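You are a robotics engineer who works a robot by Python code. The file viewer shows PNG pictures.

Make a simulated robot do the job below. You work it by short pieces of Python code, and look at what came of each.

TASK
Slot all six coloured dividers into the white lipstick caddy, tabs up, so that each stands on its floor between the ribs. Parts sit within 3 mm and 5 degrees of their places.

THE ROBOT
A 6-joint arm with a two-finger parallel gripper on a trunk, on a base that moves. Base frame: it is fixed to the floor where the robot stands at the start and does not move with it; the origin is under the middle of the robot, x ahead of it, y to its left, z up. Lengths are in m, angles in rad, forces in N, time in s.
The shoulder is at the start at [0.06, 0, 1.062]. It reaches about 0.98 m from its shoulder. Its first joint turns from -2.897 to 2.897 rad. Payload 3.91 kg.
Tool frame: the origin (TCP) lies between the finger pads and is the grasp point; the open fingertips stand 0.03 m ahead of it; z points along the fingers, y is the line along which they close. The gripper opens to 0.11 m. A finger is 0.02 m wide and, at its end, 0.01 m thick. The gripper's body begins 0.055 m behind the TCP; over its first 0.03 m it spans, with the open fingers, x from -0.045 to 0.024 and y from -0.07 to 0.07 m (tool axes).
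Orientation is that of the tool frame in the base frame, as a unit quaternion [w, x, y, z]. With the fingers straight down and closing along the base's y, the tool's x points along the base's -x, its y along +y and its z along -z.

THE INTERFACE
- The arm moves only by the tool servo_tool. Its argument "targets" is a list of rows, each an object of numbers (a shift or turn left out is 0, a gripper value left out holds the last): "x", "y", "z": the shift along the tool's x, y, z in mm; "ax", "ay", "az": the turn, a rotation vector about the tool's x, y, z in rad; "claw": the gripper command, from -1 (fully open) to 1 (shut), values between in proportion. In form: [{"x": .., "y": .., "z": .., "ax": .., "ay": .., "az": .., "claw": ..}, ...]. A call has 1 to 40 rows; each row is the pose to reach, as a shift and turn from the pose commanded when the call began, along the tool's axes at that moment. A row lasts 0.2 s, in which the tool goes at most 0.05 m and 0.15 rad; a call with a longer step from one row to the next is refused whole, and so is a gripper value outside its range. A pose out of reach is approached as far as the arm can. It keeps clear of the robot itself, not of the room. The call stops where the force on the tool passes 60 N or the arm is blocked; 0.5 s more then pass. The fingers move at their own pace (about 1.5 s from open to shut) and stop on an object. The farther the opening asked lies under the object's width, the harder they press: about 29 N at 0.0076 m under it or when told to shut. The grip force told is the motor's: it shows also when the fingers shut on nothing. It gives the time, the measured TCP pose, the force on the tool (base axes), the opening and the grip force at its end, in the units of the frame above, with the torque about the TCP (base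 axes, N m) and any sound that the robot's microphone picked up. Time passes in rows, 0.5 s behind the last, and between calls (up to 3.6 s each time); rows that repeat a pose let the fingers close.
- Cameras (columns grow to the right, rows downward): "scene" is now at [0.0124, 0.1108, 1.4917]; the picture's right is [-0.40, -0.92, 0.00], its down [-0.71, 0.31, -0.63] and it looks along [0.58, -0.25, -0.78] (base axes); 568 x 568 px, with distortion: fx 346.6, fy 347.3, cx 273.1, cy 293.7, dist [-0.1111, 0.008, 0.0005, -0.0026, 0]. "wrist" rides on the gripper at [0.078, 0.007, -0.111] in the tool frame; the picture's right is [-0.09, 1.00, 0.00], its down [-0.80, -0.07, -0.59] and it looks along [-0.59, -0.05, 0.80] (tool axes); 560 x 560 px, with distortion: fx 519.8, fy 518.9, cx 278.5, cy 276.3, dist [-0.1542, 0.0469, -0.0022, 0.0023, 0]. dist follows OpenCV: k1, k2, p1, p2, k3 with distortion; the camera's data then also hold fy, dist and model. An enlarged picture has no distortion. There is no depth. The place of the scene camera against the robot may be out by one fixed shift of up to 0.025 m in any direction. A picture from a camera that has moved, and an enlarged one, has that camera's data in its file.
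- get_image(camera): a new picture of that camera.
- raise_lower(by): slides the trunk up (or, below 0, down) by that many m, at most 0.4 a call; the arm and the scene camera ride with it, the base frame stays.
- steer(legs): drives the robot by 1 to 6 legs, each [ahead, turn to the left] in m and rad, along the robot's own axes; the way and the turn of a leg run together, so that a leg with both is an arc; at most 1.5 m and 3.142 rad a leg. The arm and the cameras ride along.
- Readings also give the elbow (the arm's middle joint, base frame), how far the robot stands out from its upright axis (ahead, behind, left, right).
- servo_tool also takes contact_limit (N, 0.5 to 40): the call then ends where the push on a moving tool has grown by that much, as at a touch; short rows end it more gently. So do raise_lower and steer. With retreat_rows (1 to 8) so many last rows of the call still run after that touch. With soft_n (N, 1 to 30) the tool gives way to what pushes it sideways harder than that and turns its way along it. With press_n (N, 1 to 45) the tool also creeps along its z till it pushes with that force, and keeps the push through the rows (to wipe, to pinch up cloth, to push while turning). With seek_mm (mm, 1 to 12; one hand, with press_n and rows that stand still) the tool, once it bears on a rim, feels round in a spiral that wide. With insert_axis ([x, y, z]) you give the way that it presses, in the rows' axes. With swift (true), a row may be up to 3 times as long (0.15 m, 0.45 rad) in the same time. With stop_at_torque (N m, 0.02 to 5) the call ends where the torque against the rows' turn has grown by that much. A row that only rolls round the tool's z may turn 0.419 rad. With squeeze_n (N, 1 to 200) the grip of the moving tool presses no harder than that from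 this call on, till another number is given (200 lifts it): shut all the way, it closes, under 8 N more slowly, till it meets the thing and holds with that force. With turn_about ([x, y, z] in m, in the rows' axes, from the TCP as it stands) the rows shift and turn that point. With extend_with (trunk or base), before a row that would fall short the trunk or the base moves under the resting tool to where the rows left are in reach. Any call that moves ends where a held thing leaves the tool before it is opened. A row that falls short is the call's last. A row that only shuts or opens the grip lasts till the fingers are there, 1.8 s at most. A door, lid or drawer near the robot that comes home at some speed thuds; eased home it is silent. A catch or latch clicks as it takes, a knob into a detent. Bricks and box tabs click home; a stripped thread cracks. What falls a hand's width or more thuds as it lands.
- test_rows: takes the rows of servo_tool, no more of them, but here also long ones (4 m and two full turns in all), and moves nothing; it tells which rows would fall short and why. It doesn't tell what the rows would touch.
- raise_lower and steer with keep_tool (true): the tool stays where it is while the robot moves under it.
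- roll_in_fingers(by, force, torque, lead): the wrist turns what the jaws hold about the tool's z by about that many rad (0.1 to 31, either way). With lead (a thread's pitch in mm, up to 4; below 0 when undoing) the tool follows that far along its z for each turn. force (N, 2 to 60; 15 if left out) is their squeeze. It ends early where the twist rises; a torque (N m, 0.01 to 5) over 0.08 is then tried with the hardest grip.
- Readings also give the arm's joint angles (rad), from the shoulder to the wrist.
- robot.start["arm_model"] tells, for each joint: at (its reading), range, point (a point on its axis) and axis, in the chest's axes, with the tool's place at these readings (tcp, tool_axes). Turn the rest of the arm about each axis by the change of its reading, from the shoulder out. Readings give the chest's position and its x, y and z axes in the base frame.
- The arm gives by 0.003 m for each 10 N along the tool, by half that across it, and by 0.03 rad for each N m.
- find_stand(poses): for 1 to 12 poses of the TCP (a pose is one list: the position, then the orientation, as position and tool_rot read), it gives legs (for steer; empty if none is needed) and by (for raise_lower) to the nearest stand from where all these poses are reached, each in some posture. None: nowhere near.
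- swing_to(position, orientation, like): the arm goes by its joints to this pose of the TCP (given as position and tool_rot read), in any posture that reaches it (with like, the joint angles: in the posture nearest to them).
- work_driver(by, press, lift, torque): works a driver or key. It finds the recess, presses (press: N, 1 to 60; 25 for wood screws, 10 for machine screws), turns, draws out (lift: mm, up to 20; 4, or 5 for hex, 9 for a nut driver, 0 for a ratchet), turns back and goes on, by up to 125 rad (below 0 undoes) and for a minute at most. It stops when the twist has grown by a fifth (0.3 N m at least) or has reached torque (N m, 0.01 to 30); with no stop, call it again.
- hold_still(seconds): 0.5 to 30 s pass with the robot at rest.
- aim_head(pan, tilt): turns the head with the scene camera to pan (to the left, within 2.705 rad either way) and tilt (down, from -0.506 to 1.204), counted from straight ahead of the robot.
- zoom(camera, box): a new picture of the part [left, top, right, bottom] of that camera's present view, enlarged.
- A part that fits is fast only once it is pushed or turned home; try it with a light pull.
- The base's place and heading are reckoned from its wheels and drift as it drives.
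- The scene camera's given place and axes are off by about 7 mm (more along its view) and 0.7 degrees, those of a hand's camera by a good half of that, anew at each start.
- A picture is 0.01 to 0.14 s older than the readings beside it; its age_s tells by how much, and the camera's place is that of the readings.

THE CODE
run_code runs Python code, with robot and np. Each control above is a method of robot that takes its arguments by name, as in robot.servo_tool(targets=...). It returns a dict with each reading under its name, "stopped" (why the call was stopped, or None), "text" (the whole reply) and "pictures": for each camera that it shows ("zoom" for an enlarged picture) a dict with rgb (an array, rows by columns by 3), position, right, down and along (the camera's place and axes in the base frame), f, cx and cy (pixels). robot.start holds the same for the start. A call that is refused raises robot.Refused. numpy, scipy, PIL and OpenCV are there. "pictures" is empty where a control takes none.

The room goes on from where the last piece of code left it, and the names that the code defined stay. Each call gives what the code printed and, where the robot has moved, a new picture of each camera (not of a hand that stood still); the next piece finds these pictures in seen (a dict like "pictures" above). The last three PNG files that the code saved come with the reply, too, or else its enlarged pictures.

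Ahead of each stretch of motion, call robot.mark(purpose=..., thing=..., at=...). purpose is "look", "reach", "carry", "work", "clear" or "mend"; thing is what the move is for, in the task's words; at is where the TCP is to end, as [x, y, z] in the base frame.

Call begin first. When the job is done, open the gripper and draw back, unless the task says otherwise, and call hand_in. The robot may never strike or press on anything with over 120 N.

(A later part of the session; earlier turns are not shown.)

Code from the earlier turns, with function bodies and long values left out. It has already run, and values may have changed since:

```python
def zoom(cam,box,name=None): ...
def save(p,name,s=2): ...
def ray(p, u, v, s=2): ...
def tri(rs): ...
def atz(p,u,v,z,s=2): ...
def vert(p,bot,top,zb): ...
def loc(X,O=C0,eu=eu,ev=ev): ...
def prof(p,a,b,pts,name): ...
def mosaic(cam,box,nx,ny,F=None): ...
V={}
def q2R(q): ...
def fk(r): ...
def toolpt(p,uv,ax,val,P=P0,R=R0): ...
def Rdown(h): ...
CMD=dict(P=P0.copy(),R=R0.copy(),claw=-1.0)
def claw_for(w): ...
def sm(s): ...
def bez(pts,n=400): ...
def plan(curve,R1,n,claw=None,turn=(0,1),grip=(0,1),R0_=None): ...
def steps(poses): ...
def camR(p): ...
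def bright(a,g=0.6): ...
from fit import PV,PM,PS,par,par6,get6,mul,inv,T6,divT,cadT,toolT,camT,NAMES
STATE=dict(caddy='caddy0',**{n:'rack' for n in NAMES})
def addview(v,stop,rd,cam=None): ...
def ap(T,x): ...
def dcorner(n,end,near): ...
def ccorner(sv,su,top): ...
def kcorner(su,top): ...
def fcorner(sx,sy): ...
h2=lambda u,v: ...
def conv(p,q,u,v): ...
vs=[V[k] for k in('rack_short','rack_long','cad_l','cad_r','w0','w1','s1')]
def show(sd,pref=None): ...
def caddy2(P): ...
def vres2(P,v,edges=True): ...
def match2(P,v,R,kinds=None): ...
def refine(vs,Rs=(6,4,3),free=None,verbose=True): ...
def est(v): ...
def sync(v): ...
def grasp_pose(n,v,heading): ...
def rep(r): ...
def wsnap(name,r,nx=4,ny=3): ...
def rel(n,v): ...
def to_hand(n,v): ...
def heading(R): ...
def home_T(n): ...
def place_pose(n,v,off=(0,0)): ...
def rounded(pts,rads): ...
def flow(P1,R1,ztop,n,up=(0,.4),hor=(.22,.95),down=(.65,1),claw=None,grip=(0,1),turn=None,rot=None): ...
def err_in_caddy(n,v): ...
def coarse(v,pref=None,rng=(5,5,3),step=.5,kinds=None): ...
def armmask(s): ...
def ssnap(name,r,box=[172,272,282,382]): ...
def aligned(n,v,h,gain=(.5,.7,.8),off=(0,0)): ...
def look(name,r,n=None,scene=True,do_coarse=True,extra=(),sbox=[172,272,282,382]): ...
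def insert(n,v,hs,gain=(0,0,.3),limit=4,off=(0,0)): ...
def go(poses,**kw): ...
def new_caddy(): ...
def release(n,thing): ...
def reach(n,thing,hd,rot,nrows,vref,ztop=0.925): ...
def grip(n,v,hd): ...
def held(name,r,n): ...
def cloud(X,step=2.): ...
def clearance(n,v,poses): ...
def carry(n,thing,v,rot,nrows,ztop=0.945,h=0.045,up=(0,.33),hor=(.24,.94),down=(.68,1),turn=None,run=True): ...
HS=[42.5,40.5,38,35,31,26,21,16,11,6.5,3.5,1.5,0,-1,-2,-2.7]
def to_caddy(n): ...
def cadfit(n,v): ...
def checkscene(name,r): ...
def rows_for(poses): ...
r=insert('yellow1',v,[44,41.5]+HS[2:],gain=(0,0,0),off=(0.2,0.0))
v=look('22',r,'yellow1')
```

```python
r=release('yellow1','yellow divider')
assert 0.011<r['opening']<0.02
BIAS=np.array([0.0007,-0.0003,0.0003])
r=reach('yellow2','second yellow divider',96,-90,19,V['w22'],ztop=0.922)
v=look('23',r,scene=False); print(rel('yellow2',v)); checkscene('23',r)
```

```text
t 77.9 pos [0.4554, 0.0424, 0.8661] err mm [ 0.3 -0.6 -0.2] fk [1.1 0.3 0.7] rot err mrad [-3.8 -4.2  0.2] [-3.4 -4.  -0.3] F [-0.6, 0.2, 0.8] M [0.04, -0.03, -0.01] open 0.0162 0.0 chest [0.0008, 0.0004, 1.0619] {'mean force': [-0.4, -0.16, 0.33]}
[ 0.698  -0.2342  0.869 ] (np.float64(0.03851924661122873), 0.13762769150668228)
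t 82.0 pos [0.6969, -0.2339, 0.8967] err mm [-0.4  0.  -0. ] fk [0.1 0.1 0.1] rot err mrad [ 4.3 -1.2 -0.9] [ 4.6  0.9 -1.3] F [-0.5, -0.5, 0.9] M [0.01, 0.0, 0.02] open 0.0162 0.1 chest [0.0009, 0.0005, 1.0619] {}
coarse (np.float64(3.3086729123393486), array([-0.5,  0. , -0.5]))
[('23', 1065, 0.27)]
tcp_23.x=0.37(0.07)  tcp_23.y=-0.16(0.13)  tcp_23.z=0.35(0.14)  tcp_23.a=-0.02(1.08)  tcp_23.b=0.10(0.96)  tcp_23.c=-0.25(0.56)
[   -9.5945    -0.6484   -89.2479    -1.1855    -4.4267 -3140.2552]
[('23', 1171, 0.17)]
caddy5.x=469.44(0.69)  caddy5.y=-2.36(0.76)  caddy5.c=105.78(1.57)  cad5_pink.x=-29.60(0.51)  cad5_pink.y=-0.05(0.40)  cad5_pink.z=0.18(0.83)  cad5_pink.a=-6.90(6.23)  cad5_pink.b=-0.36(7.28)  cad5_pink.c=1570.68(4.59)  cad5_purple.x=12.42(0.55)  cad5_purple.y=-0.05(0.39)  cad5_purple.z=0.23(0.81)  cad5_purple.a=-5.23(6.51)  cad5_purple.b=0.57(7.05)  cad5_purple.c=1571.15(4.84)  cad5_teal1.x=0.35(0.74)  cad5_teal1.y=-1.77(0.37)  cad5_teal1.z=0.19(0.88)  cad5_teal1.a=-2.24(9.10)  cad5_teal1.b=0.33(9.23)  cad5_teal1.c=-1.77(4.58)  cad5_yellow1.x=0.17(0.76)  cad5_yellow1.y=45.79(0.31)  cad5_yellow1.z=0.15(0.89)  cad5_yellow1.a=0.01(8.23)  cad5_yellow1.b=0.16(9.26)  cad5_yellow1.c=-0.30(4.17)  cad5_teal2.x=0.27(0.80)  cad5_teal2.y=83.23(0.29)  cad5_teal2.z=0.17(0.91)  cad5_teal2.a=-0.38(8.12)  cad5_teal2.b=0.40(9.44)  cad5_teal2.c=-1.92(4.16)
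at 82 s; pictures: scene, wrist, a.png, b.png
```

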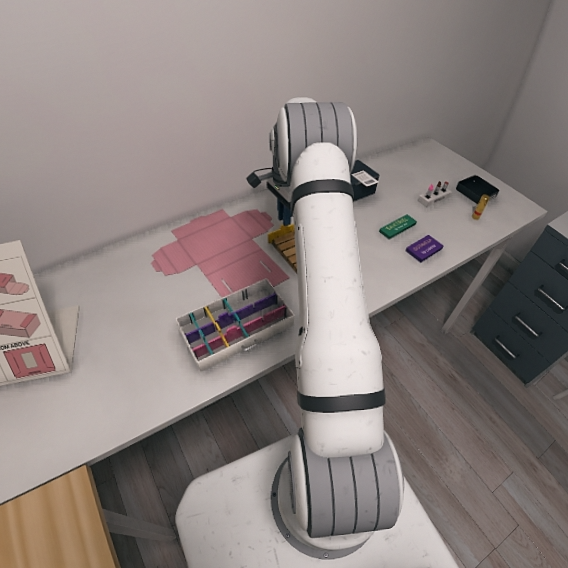

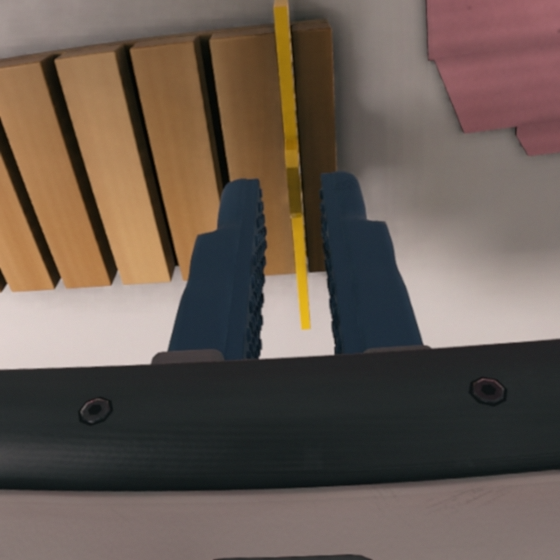

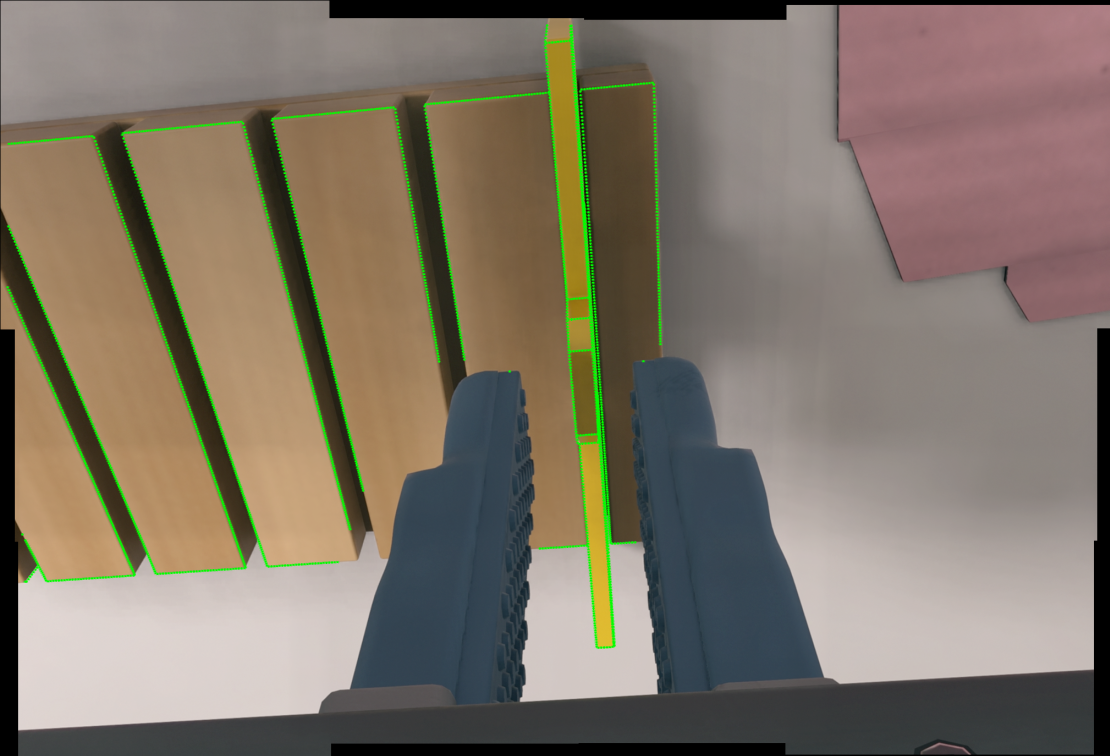

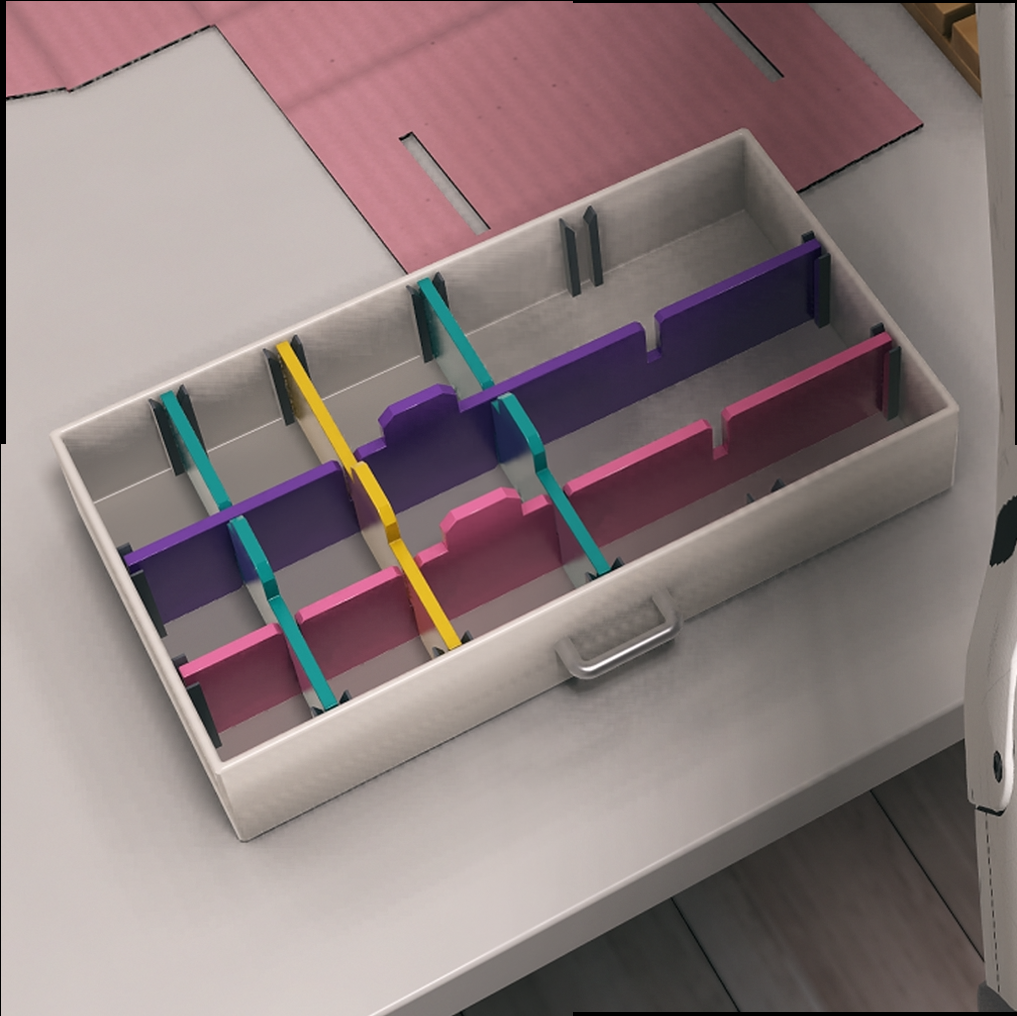

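```python
r=grip('yellow2',v,96); assert 0.002<r['opening']<0.005 and np.linalg.norm(r['ft_force'])<6
v=held('24',r,'yellow2')
BIAS=np.array([0.0004,-0.0006,0.0002])
r=carry('yellow2','second yellow divider',v,90,19,ztop=0.932,up=(0,.33),hor=(.2,.93),down=(.68,1))
v=look('25',r,'yellow2',extra=('hand_',)); cadfit('yellow2',v)
```

```text
t 83.8 pos [0.6982, -0.2324, 0.8703] err mm [0.2 1.8 1.6] fk [2.  1.5 1.5] rot err mrad [ 4.5 -4.  -1.4] [ 3.6 -1.7  1. ] F [0.0, 0.3, 1.5] M [0.0, 0.0, -0.02] open 0.003 28.7 chest [0.001, 0.0004, 1.0619] {}
coarse (np.float64(3.116828695586991), array([0. , 1. , 0.5]))
[('24', 706, 0.2)]
[ -10.2878    0.7795  -62.3795   -3.7396   -2.6979 3141.3825]
[('24', 863, 0.31)]
tcp_24.x=0.24(0.07)  tcp_24.y=-0.59(0.14)  tcp_24.z=-0.06(0.15)  tcp_24.a=-0.87(1.14)  tcp_24.b=-0.12(1.25)  tcp_24.c=-0.17(0.75)  hand_yellow2.x=-9.97(0.37)  hand_yellow2.y=-0.01(0.12)  hand_yellow2.z=-62.23(0.56)  hand_yellow2.a=1.91(2.73)  hand_yellow2.b=-2.88(6.88)  hand_yellow2.c=3142.27(1.69)
[ 0.4654 -0.0581  0.8673] 186.02186180264076 (np.float64(0.031537261249578716), 0.14147066347313758) [0, 2, 16, 31, 43, 49, 50, 50, 50, 33, 26, 26, 26, 25, 21, 16, 12, 8, 7]
t 88.0 pos [0.4658, -0.058, 0.912] err mm [ 0.8 -0.5 -0.1] fk [ 0.8 -0.2  0.6] rot err mrad [ 0.2 -4.   0.9] [ 0.7 -1.7  1.4] F [0.5, -0.9, 0.1] M [-0.03, -0.02, -0.02] open 0.003 29.0 chest [0.0008, 0.0004, 1.0619] {}
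coarse (np.float64(2.740235547648142), array([0.5, 0. , 0. ]))
[('25', 1938, 0.59), ('25', 1169, 0.19)]
hand_yellow2.x=-10.02(0.35)  hand_yellow2.y=0.01(0.07)  hand_yellow2.z=-62.26(0.49)  hand_yellow2.a=-0.62(1.78)  hand_yellow2.b=-3.08(6.87)  hand_yellow2.c=3142.56(1.49)  tcp_25.x=-0.64(0.06)  tcp_25.y=-0.08(0.07)  tcp_25.z=0.61(0.06)  tcp_25.a=-0.46(0.70)  tcp_25.b=1.64(0.73)  tcp_25.c=0.10(0.34)  sc_25.x=-0.01(0.27)  sc_25.y=0.03(0.28)  sc_25.z=-0.01(0.28)  sc_25.a=0.35(0.48)  sc_25.b=0.26(0.36)  sc_25.c=-0.01(0.55)
yellow2 bottom ends off home (along, across, up) mm: [-0.04 -0.06 44.98] [-0.04  0.13 45.51] rot mrad [-0.7 -4.3  1.6]
[('23', 1065, 0.27), ('23', 1154, 0.19), ('24', 868, 0.26), ('25', 1871, 0.28), ('25', 1153, 0.2)]
caddy5.x=469.61(0.28)  caddy5.y=-2.59(0.24)  caddy5.c=105.33(0.81)  cad5_pink.x=-29.61(0.09)  cad5_pink.y=-0.16(0.12)  cad5_pink.z=0.10(0.21)  cad5_pink.a=-4.43(1.66)  cad5_pink.b=0.36(3.17)  cad5_pink.c=1570.77(1.26)  cad5_purple.x=12.53(0.14)  cad5_purple.y=-0.05(0.14)  cad5_purple.z=0.11(0.25)  cad5_purple.a=-7.30(2.17)  cad5_purple.b=0.38(3.85)  cad5_purple.c=1572.02(2.21)  cad5_teal1.x=0.73(0.23)  cad5_teal1.y=-1.89(0.19)  cad5_teal1.z=-0.24(0.27)  cad5_teal1.a=-1.06(4.68)  cad5_teal1.b=-0.79(4.83)  cad5_teal1.c=-2.00(1.62)  cad5_yellow1.x=0.38(0.17)  cad5_yellow1.y=45.70(0.12)  cad5_yellow1.z=-0.15(0.23)  cad5_yellow1.a=-0.11(3.24)  cad5_yellow1.b=-2.18(4.73)  cad5_yellow1.c=0.15(1.98)  cad5_teal2.x=0.38(0.68)  cad5_teal2.y=83.24(0.21)  cad5_teal2.z=0.26(0.86)  cad5_teal2.a=-0.05(5.60)  cad5_teal2.b=0.11(8.68)  cad5_teal2.c=-2.00(2.79)  hand_yellow2.x=-9.54(0.15)  hand_yellow2.y=0.01(0.07)  hand_yellow2.z=-61.96(0.47)  hand_yellow2.a=0.15(1.50)  hand_yellow2.b=0.46(4.73)  hand_yellow2.c=3142.17(1.16)
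yellow2 bottom ends off home (along, across, up) mm: [-0.43 -0.16 45.3 ] [-0.43  0.02 45.43] rot mrad [ 0.  -1.1  1.4]
at 88 s; pictures: scene, wrist, a.png, b.png
```

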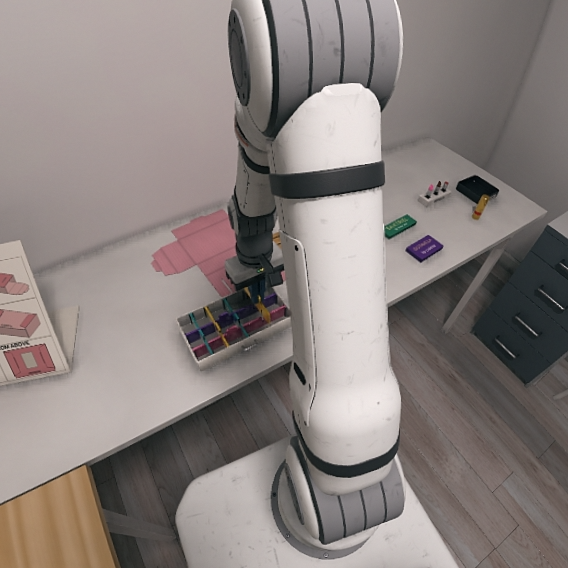

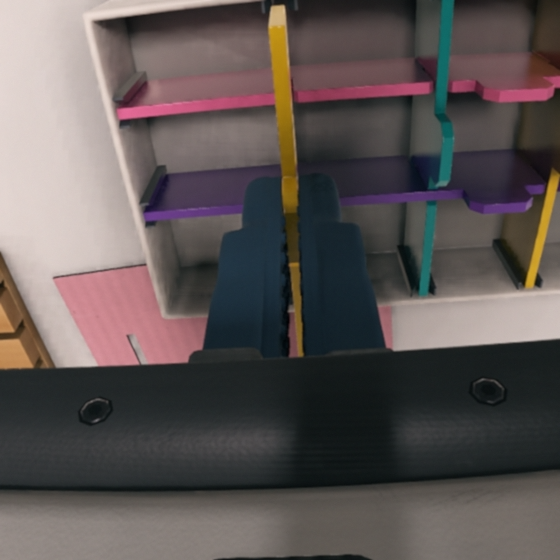

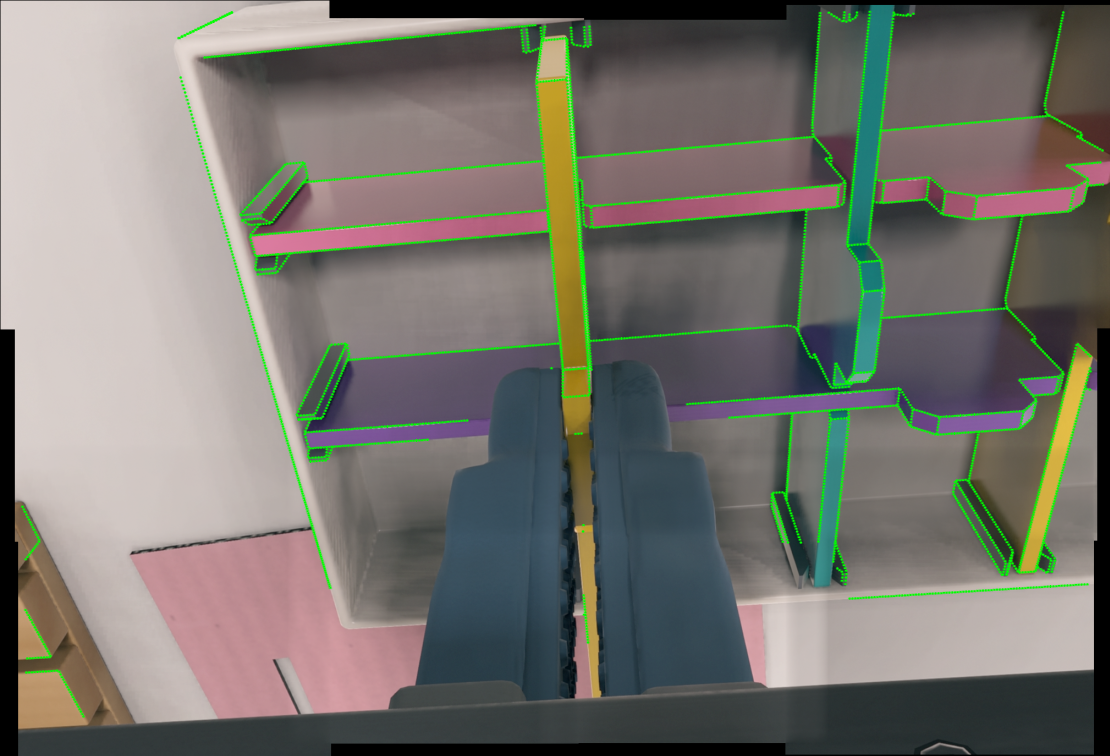

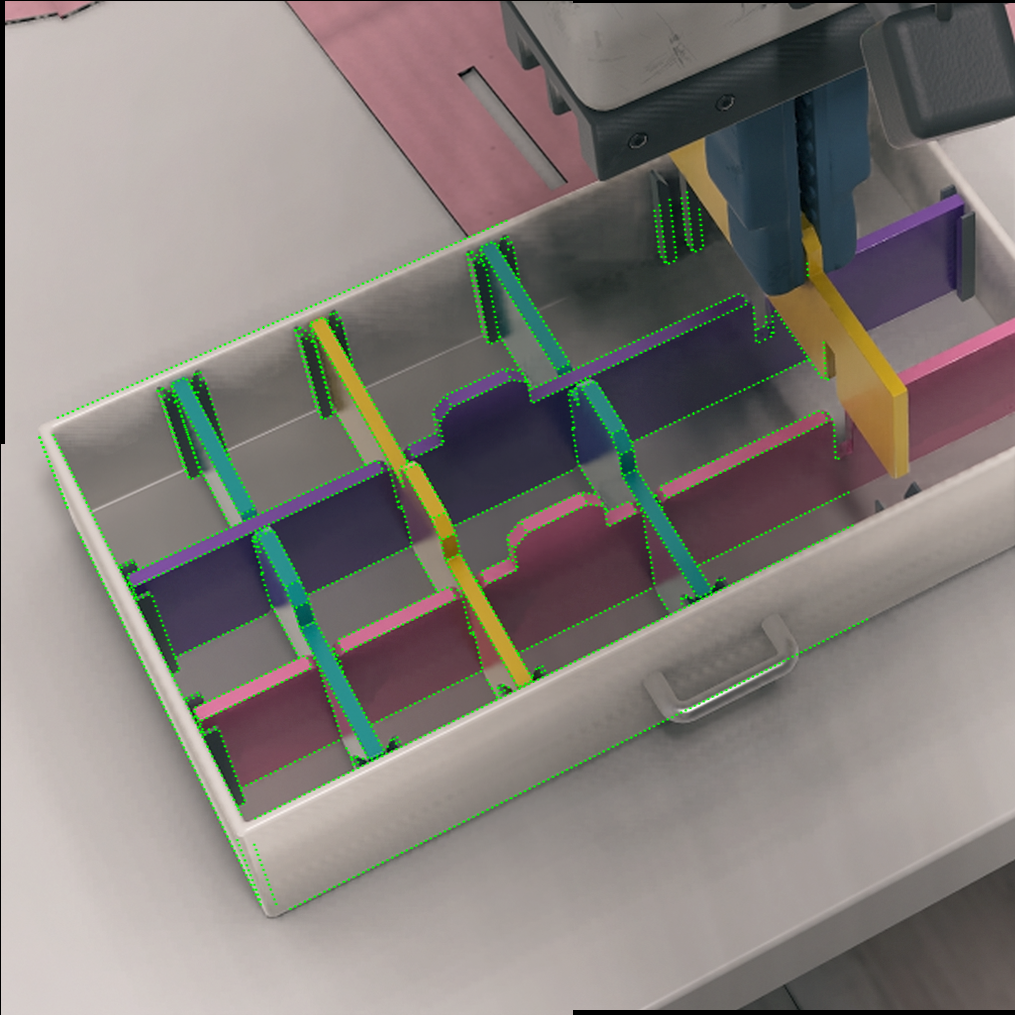

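```python
r=insert('yellow2',v,[43,41]+HS[2:],gain=(0,0,0),off=(0.3,0.0))
v=look('26',r,'yellow2'); vs[:]=[x for x in vs if x['stop']!='26']
```

```text
STOPPED stopped in row 5: the force on the tool changed by as much as was asked; the commanded pose now lies on the row's line, as far along as the tool got
t 89.5 pos [0.467, -0.058, 0.903] err mm [ 1.3 -0.6  0. ] fk [ 1.2 -0.6  0.7] rot err mrad [ 0.1 -2.   0.9] [ 0.7 -1.7  0.4] F [-0.9, -0.7, -0.7] M [-0.02, 0.06, 0.03] open 0.003 29.2 chest [0.0008, 0.0004, 1.0619] {}
coarse (np.float64(2.8673002086328947), array([1. , 0.5, 0. ]))
[('26', 1858, 0.3), ('26', 1142, 0.19)]
tcp_26.x=-0.76(0.05)  tcp_26.y=-0.48(0.06)  tcp_26.z=-0.00(0.06)  tcp_26.a=-0.45(0.66)  tcp_26.b=1.77(0.67)  tcp_26.c=-0.41(0.30)  sc_26.x=0.01(0.27)  sc_26.y=-0.01(0.28)  sc_26.z=0.00(0.28)  sc_26.a=0.14(0.48)  sc_26.b=0.18(0.36)  sc_26.c=-0.34(0.55)
yellow2 bottom ends off home (along, across, up) mm: [ 0.32 -0.26 35.95] [ 0.32 -0.19 35.9 ] rot mrad [0.1 0.4 0.6]
at 90 s; pictures: scene, wrist, a.png, b.png
```

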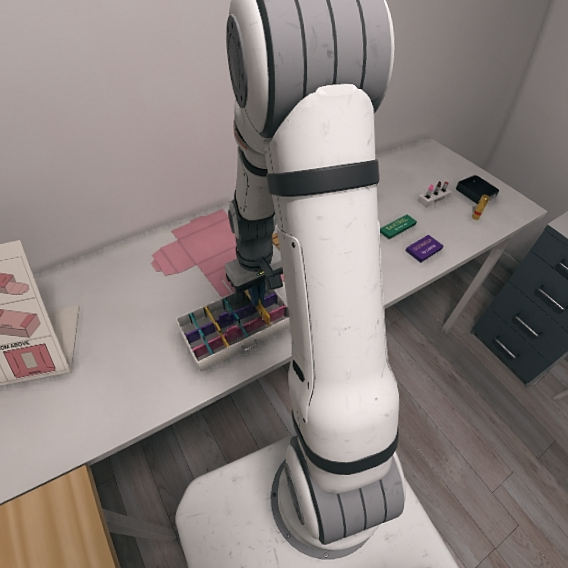

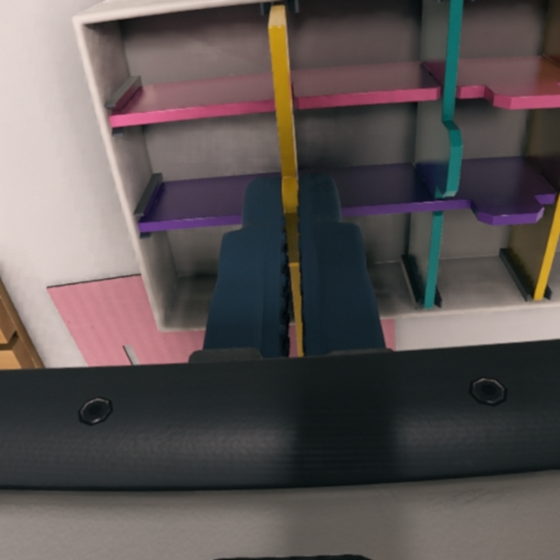

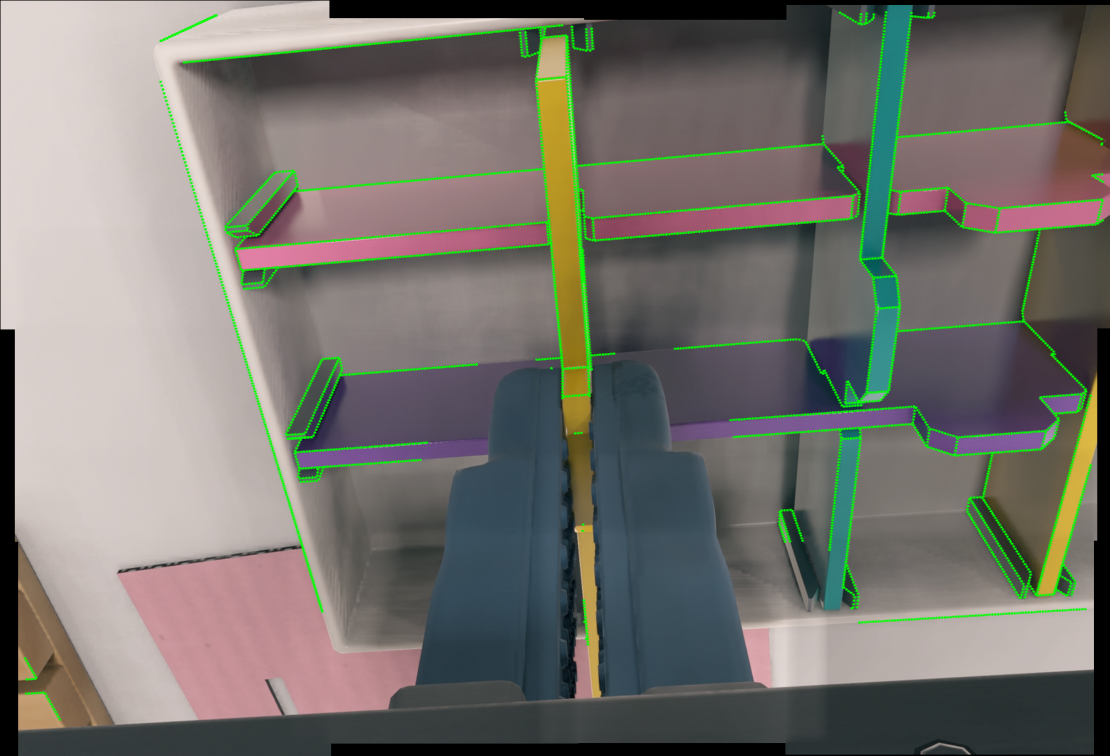

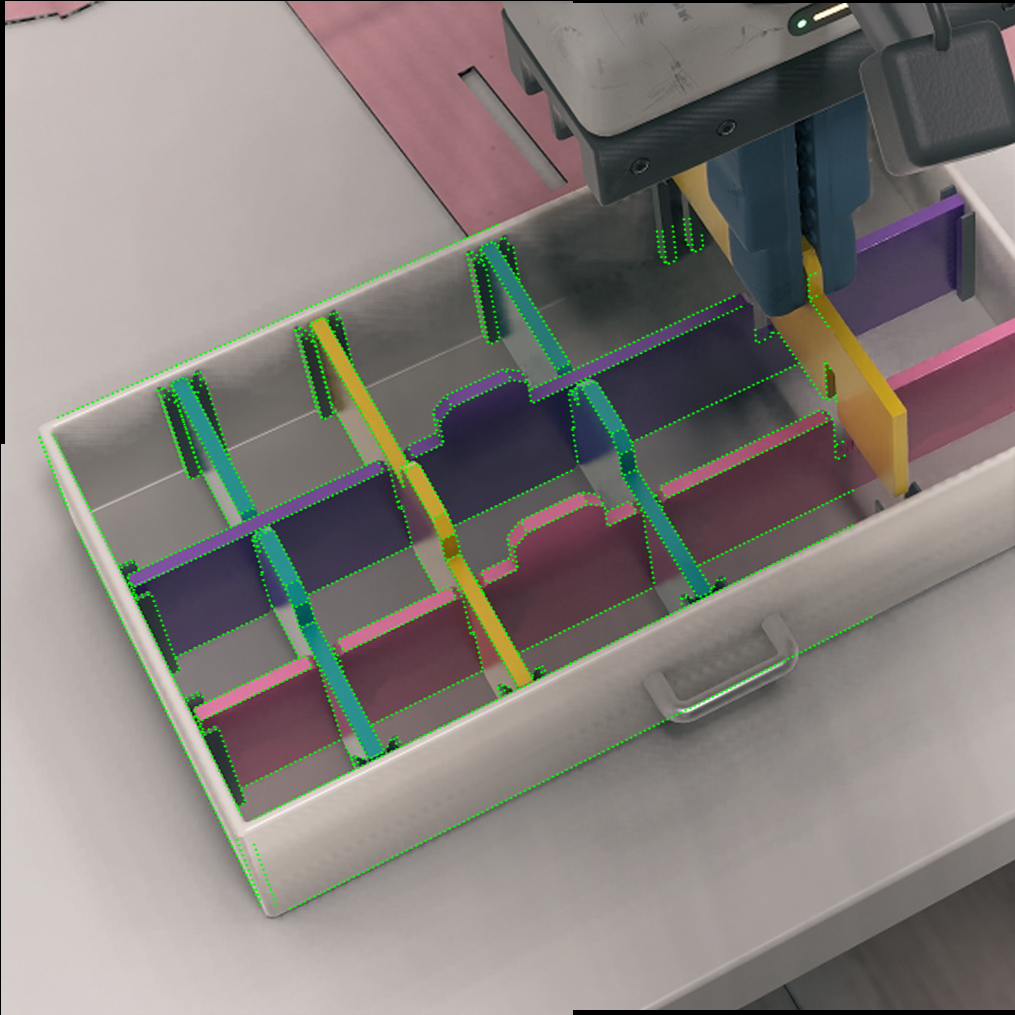

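```python
print(r['text'])
p=zoom('scene',[236,281,284,329]); save(bright(p['rgb'],.7),'a.png',2)
p=zoom('wrist',[225,0,345,120]); save(bright(p['rgb'],.6),'b.png',1.5)
p=zoom('wrist',[240,250,350,360]); save(bright(p['rgb'],.6),'c.png',1.5)
```

```text
t: 89.5
position: [0.467, -0.058, 0.903]
tool_rot: [0.001, -0.053, 0.999, 0.0]
ft_force: [-0.9, -0.7, -0.7]
wrist_torque: [-0.02, 0.06, 0.03]
opening: 0.003
grasp_force: 29.2
joint angles: [0.143, 0.415, 0.0, 2.215, 0.002, 0.51, -0.25]
elbow: [0.2536, -0.0275, 1.4133]
joints allow a turn about the tool's z of: [3.142, -2.793]
trunk travel left (down, up): [-0.487, 0.123]
robot x, y, heading: [-0.0018, -0.0028, 0.002]
stands out: [0.517, 0.26, 0.263, 0.263]
chest position: [0.0008, 0.0004, 1.0619]
chest axes: [[1.0, 0.0, -0.0001], [0.0, 1.0, 0.0], [0.0001, 0.0, 1.0]]
head pan, tilt: [-0.415, 0.888]
stopped in row 5: the force on the tool changed by as much as was asked; the commanded pose now lies on the row's line, as far along as the tool got
at 90 s; pictures: a.png, b.png, c.png
```

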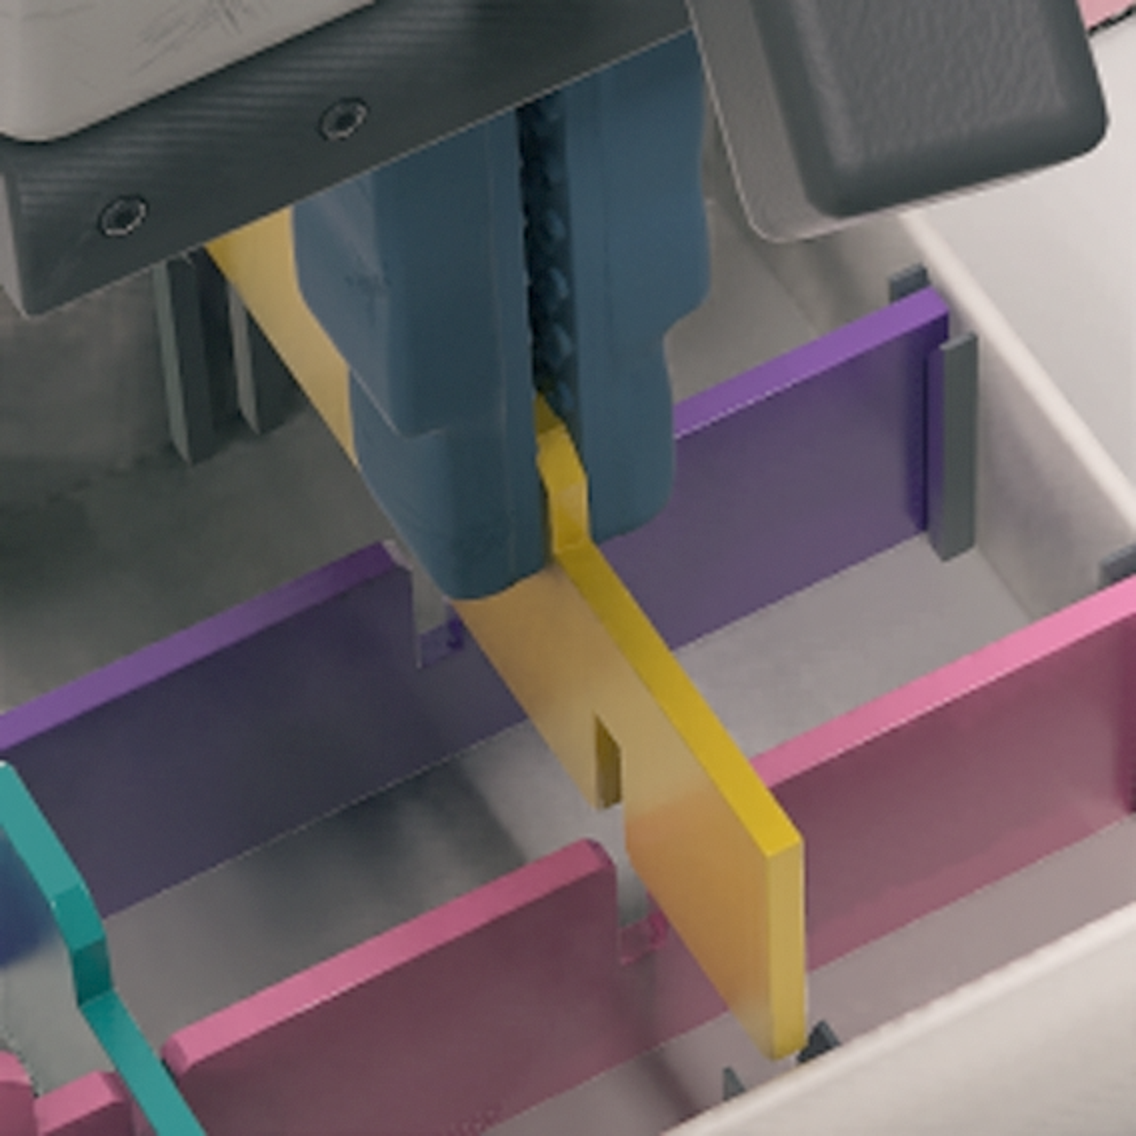

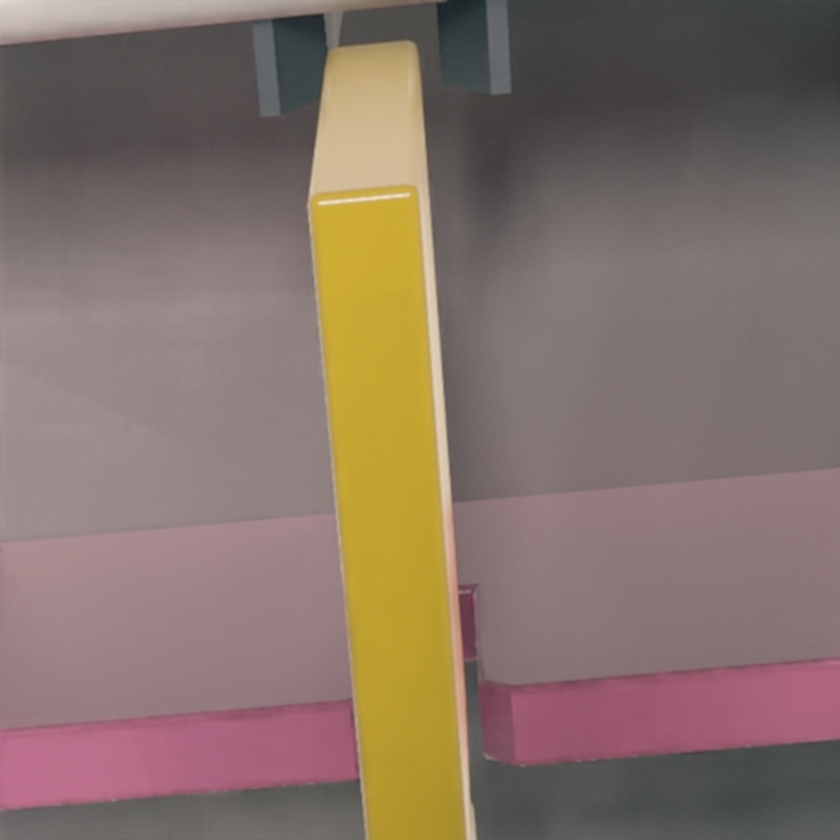

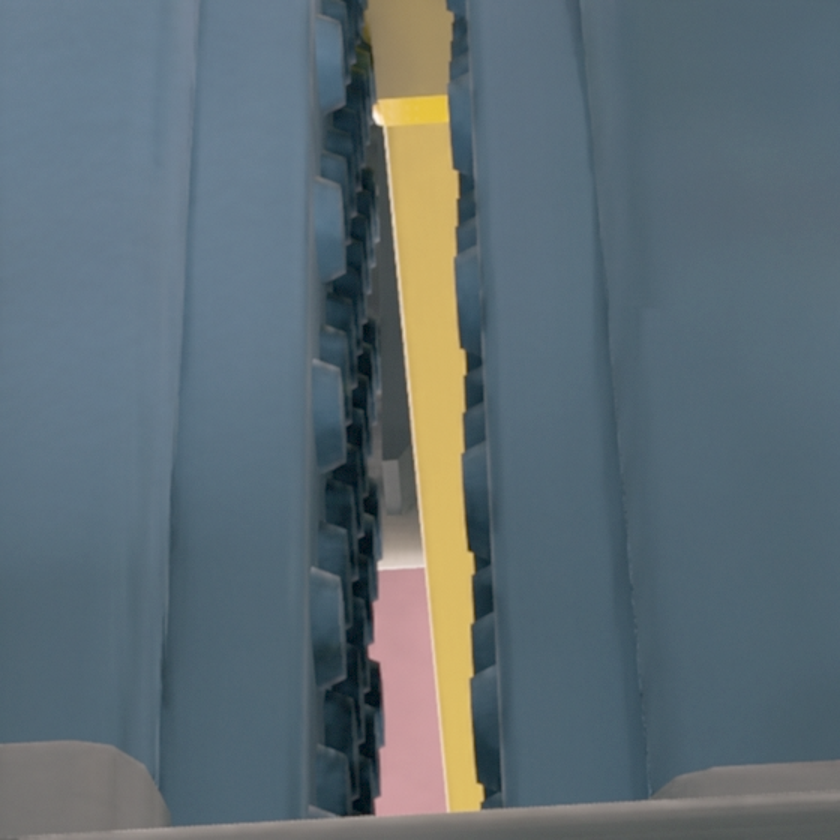

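```python
r=insert('yellow2',v,[34,31.5,28,23.5,19,14.5,10,6.5,3.5,1.5,0,-1,-2,-2.7],gain=(0,0,0),off=(0.15,0.0),limit=5)
v=look('27',r,'yellow2'); vs[:]=[x for x in vs if x['stop']!='27']
```

```text
STOPPED stopped in row 14: the force on the tool changed by as much as was asked; the commanded pose now lies on the row's line, as far along as the tool got
t 93.2 pos [0.4665, -0.0569, 0.8673] err mm [1.  0.2 0. ] fk [1.8 0.4 0.5] rot err mrad [ 0.1 -2.   0.9] [ 0.5 -1.7  1.3] F [0.1, -0.2, 1.3] M [0.0, 0.07, -0.02] open 0.003 28.8 chest [0.0008, 0.0004, 1.0619] {}
coarse (np.float64(2.56297093031713), array([0. , 1. , 0.5]))
[('27', 1884, 0.4), ('27', 1021, 0.23)]
tcp_27.x=-0.18(0.02)  tcp_27.y=-0.84(0.04)  tcp_27.z=-0.21(0.04)  tcp_27.a=-0.24(0.74)  tcp_27.b=3.06(0.62)  tcp_27.c=-1.36(0.31)  sc_27.x=-0.02(0.27)  sc_27.y=-0.01(0.28)  sc_27.z=0.03(0.28)  sc_27.a=0.27(0.49)  sc_27.b=0.20(0.36)  sc_27.c=-0.61(0.59)
yellow2 bottom ends off home (along, across, up) mm: [0.4  0.51 0.11] [ 0.4   0.52 -0.09] rot mrad [0.4 1.7 0.1]
at 93 s; pictures: scene, wrist, a.png, b.png
```

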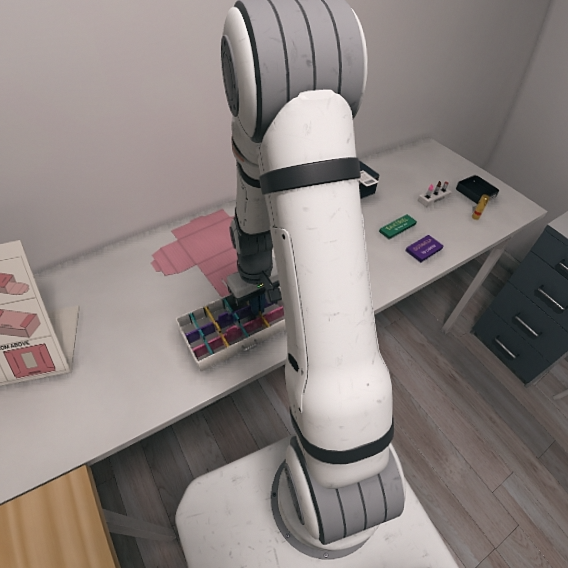

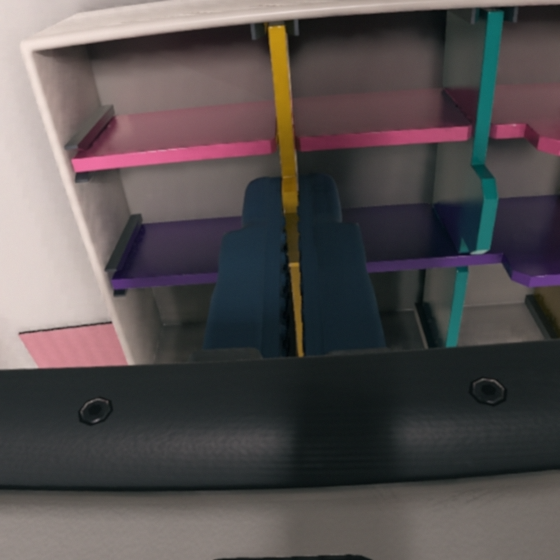

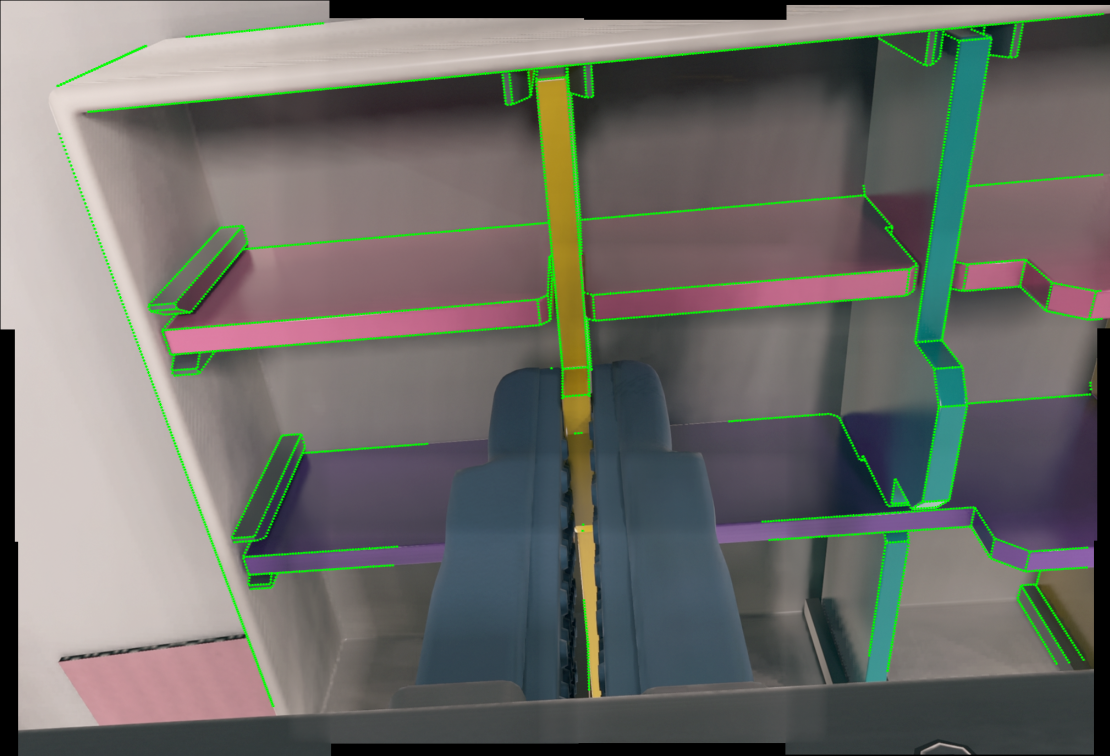

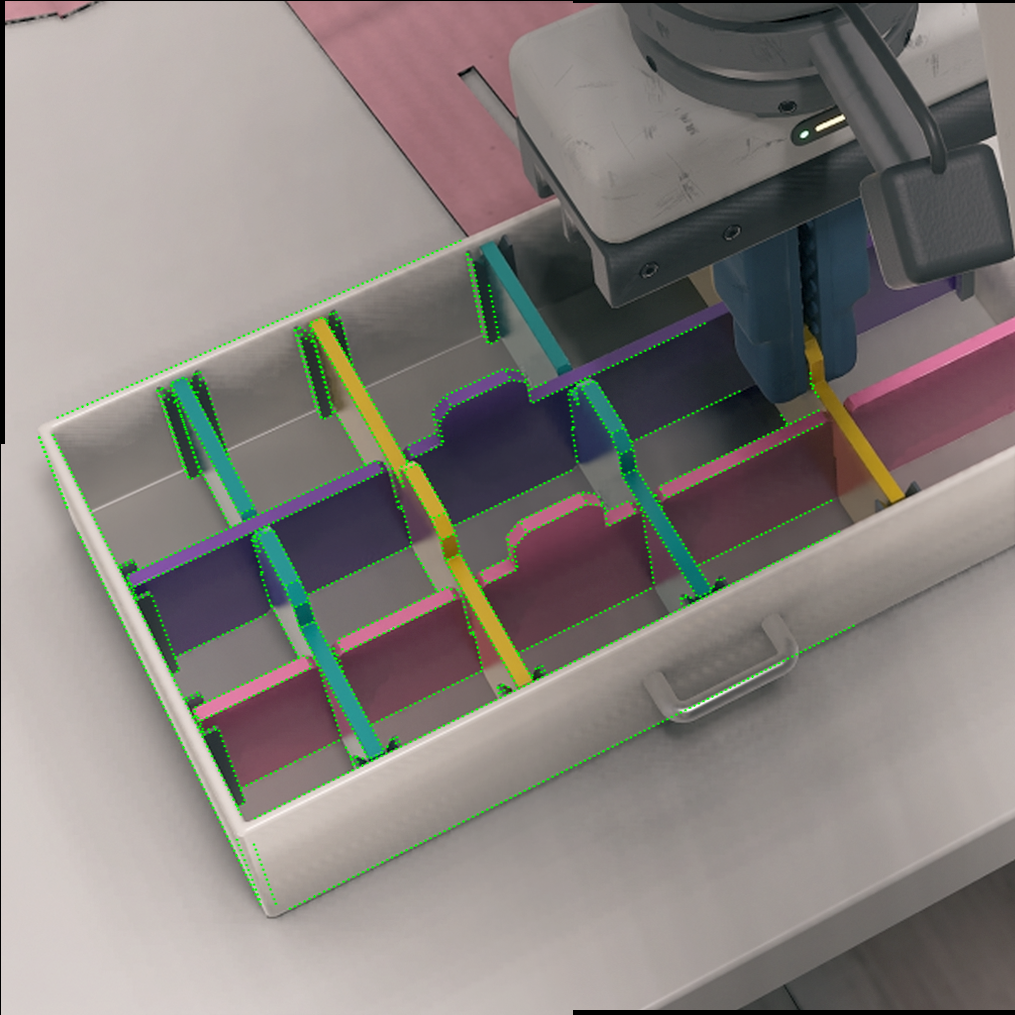

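```python
r=release('yellow2','second yellow divider')
assert 0.011<r['opening']<0.02
E=np.array([0.42,-0.12,1.03]); robot.mark(purpose='clear',thing='white lipstick caddy',at=[float(a) for a in E])
poses=plan(bez([CMD['P'],CMD['P']+[0,0,.06],CMD['P']+[0,0,.12],E]),CMD['R'],11,claw=-1.0,grip=(.35,.8))
r=go(poses); rep(r)
v=wsnap('28',r); s=ssnap('28',r,[170,262,302,394]); coarse(v,rng=(2.5,2.5,2))
for n in NAMES:
    for k,x in zip('xyzabc',[3,3,3,60,60,60]): PS[STATE[n]+'_'+n+'.'+k]=x
sd=refine([v,s],(6,4,3),free=lambda k:k.startswith(('tcp_','sc_','cad')))
for n in NAMES: err_in_caddy(n,v)
print(get6(PV,'caddy0'),get6(PV,STATE['caddy']))
save(bright(v['rgb'],.8),'a.png',.55); save(s,'b.png',1.1)
```

```text
t 93.9 pos [0.4666, -0.0569, 0.867] err mm [ 1.1  0.2 -0.3] fk [1.8 0.4 0.5] rot err mrad [ 0.1 -2.   0.9] [ 0.5 -1.7  1.3] F [-0.4, 0.4, -0.6] M [0.01, -0.01, 0.01] open 0.016 0.1 chest [0.0008, 0.0004, 1.0619] {'mean force': [0.13, -0.05, 0.15]}
t 96.5 pos [0.4206, -0.1201, 1.0313] err mm [ 0.6 -0.1  1.3] fk [1.1 0.6 0.3] rot err mrad [ 0.1 -2.   0.9] [-0.3 -0.4  2.1] F [-0.2, 0.2, 0.0] M [-0.02, 0.0, -0.03] open 0.11 0.0 chest [0.0009, 0.0004, 1.0619] {}
coarse (np.float64(3.1780667773746174), array([0.5, 0.5, 2. ]))
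[('28', 1877, 0.26), ('28', 1300, 0.18)]
pink bottom ends off home (along, across, up) mm: [ 0.17 -0.39  0.19] [ 0.17 -0.35  0.28] rot mrad [-5.7 -0.4  0.2]
purple bottom ends off home (along, across, up) mm: [ 0.29 -0.79  0.01] [ 0.29 -0.23  0.4 ] rot mrad [-7.5 -1.7  2.4]
teal1 bottom ends off home (along, across, up) mm: [ 0.81  0.33 -0.33] [ 0.81  0.13 -0.06] rot mrad [ 0.4 -2.2 -1.6]
yellow1 bottom ends off home (along, across, up) mm: [ 0.39 -0.25 -0.21] [ 0.39 -0.19  0.26] rot mrad [-0.7 -3.8  0.5]
teal2 bottom ends off home (along, across, up) mm: [0.48 0.39 0.28] [0.48 0.14 0.42] rot mrad [ 0.5 -1.2 -2.1]
yellow2 bottom ends off home (along, across, up) mm: [ 0.71  0.32 -0.01] [0.71 0.39 0.22] rot mrad [-2.5 -1.9  0.6]
[468.8569  -2.7691   0.       0.       0.     109.1655] [469.297   -2.3162   0.       0.       0.     106.2579]
at 97 s; pictures: scene, wrist, a.png, b.png
```

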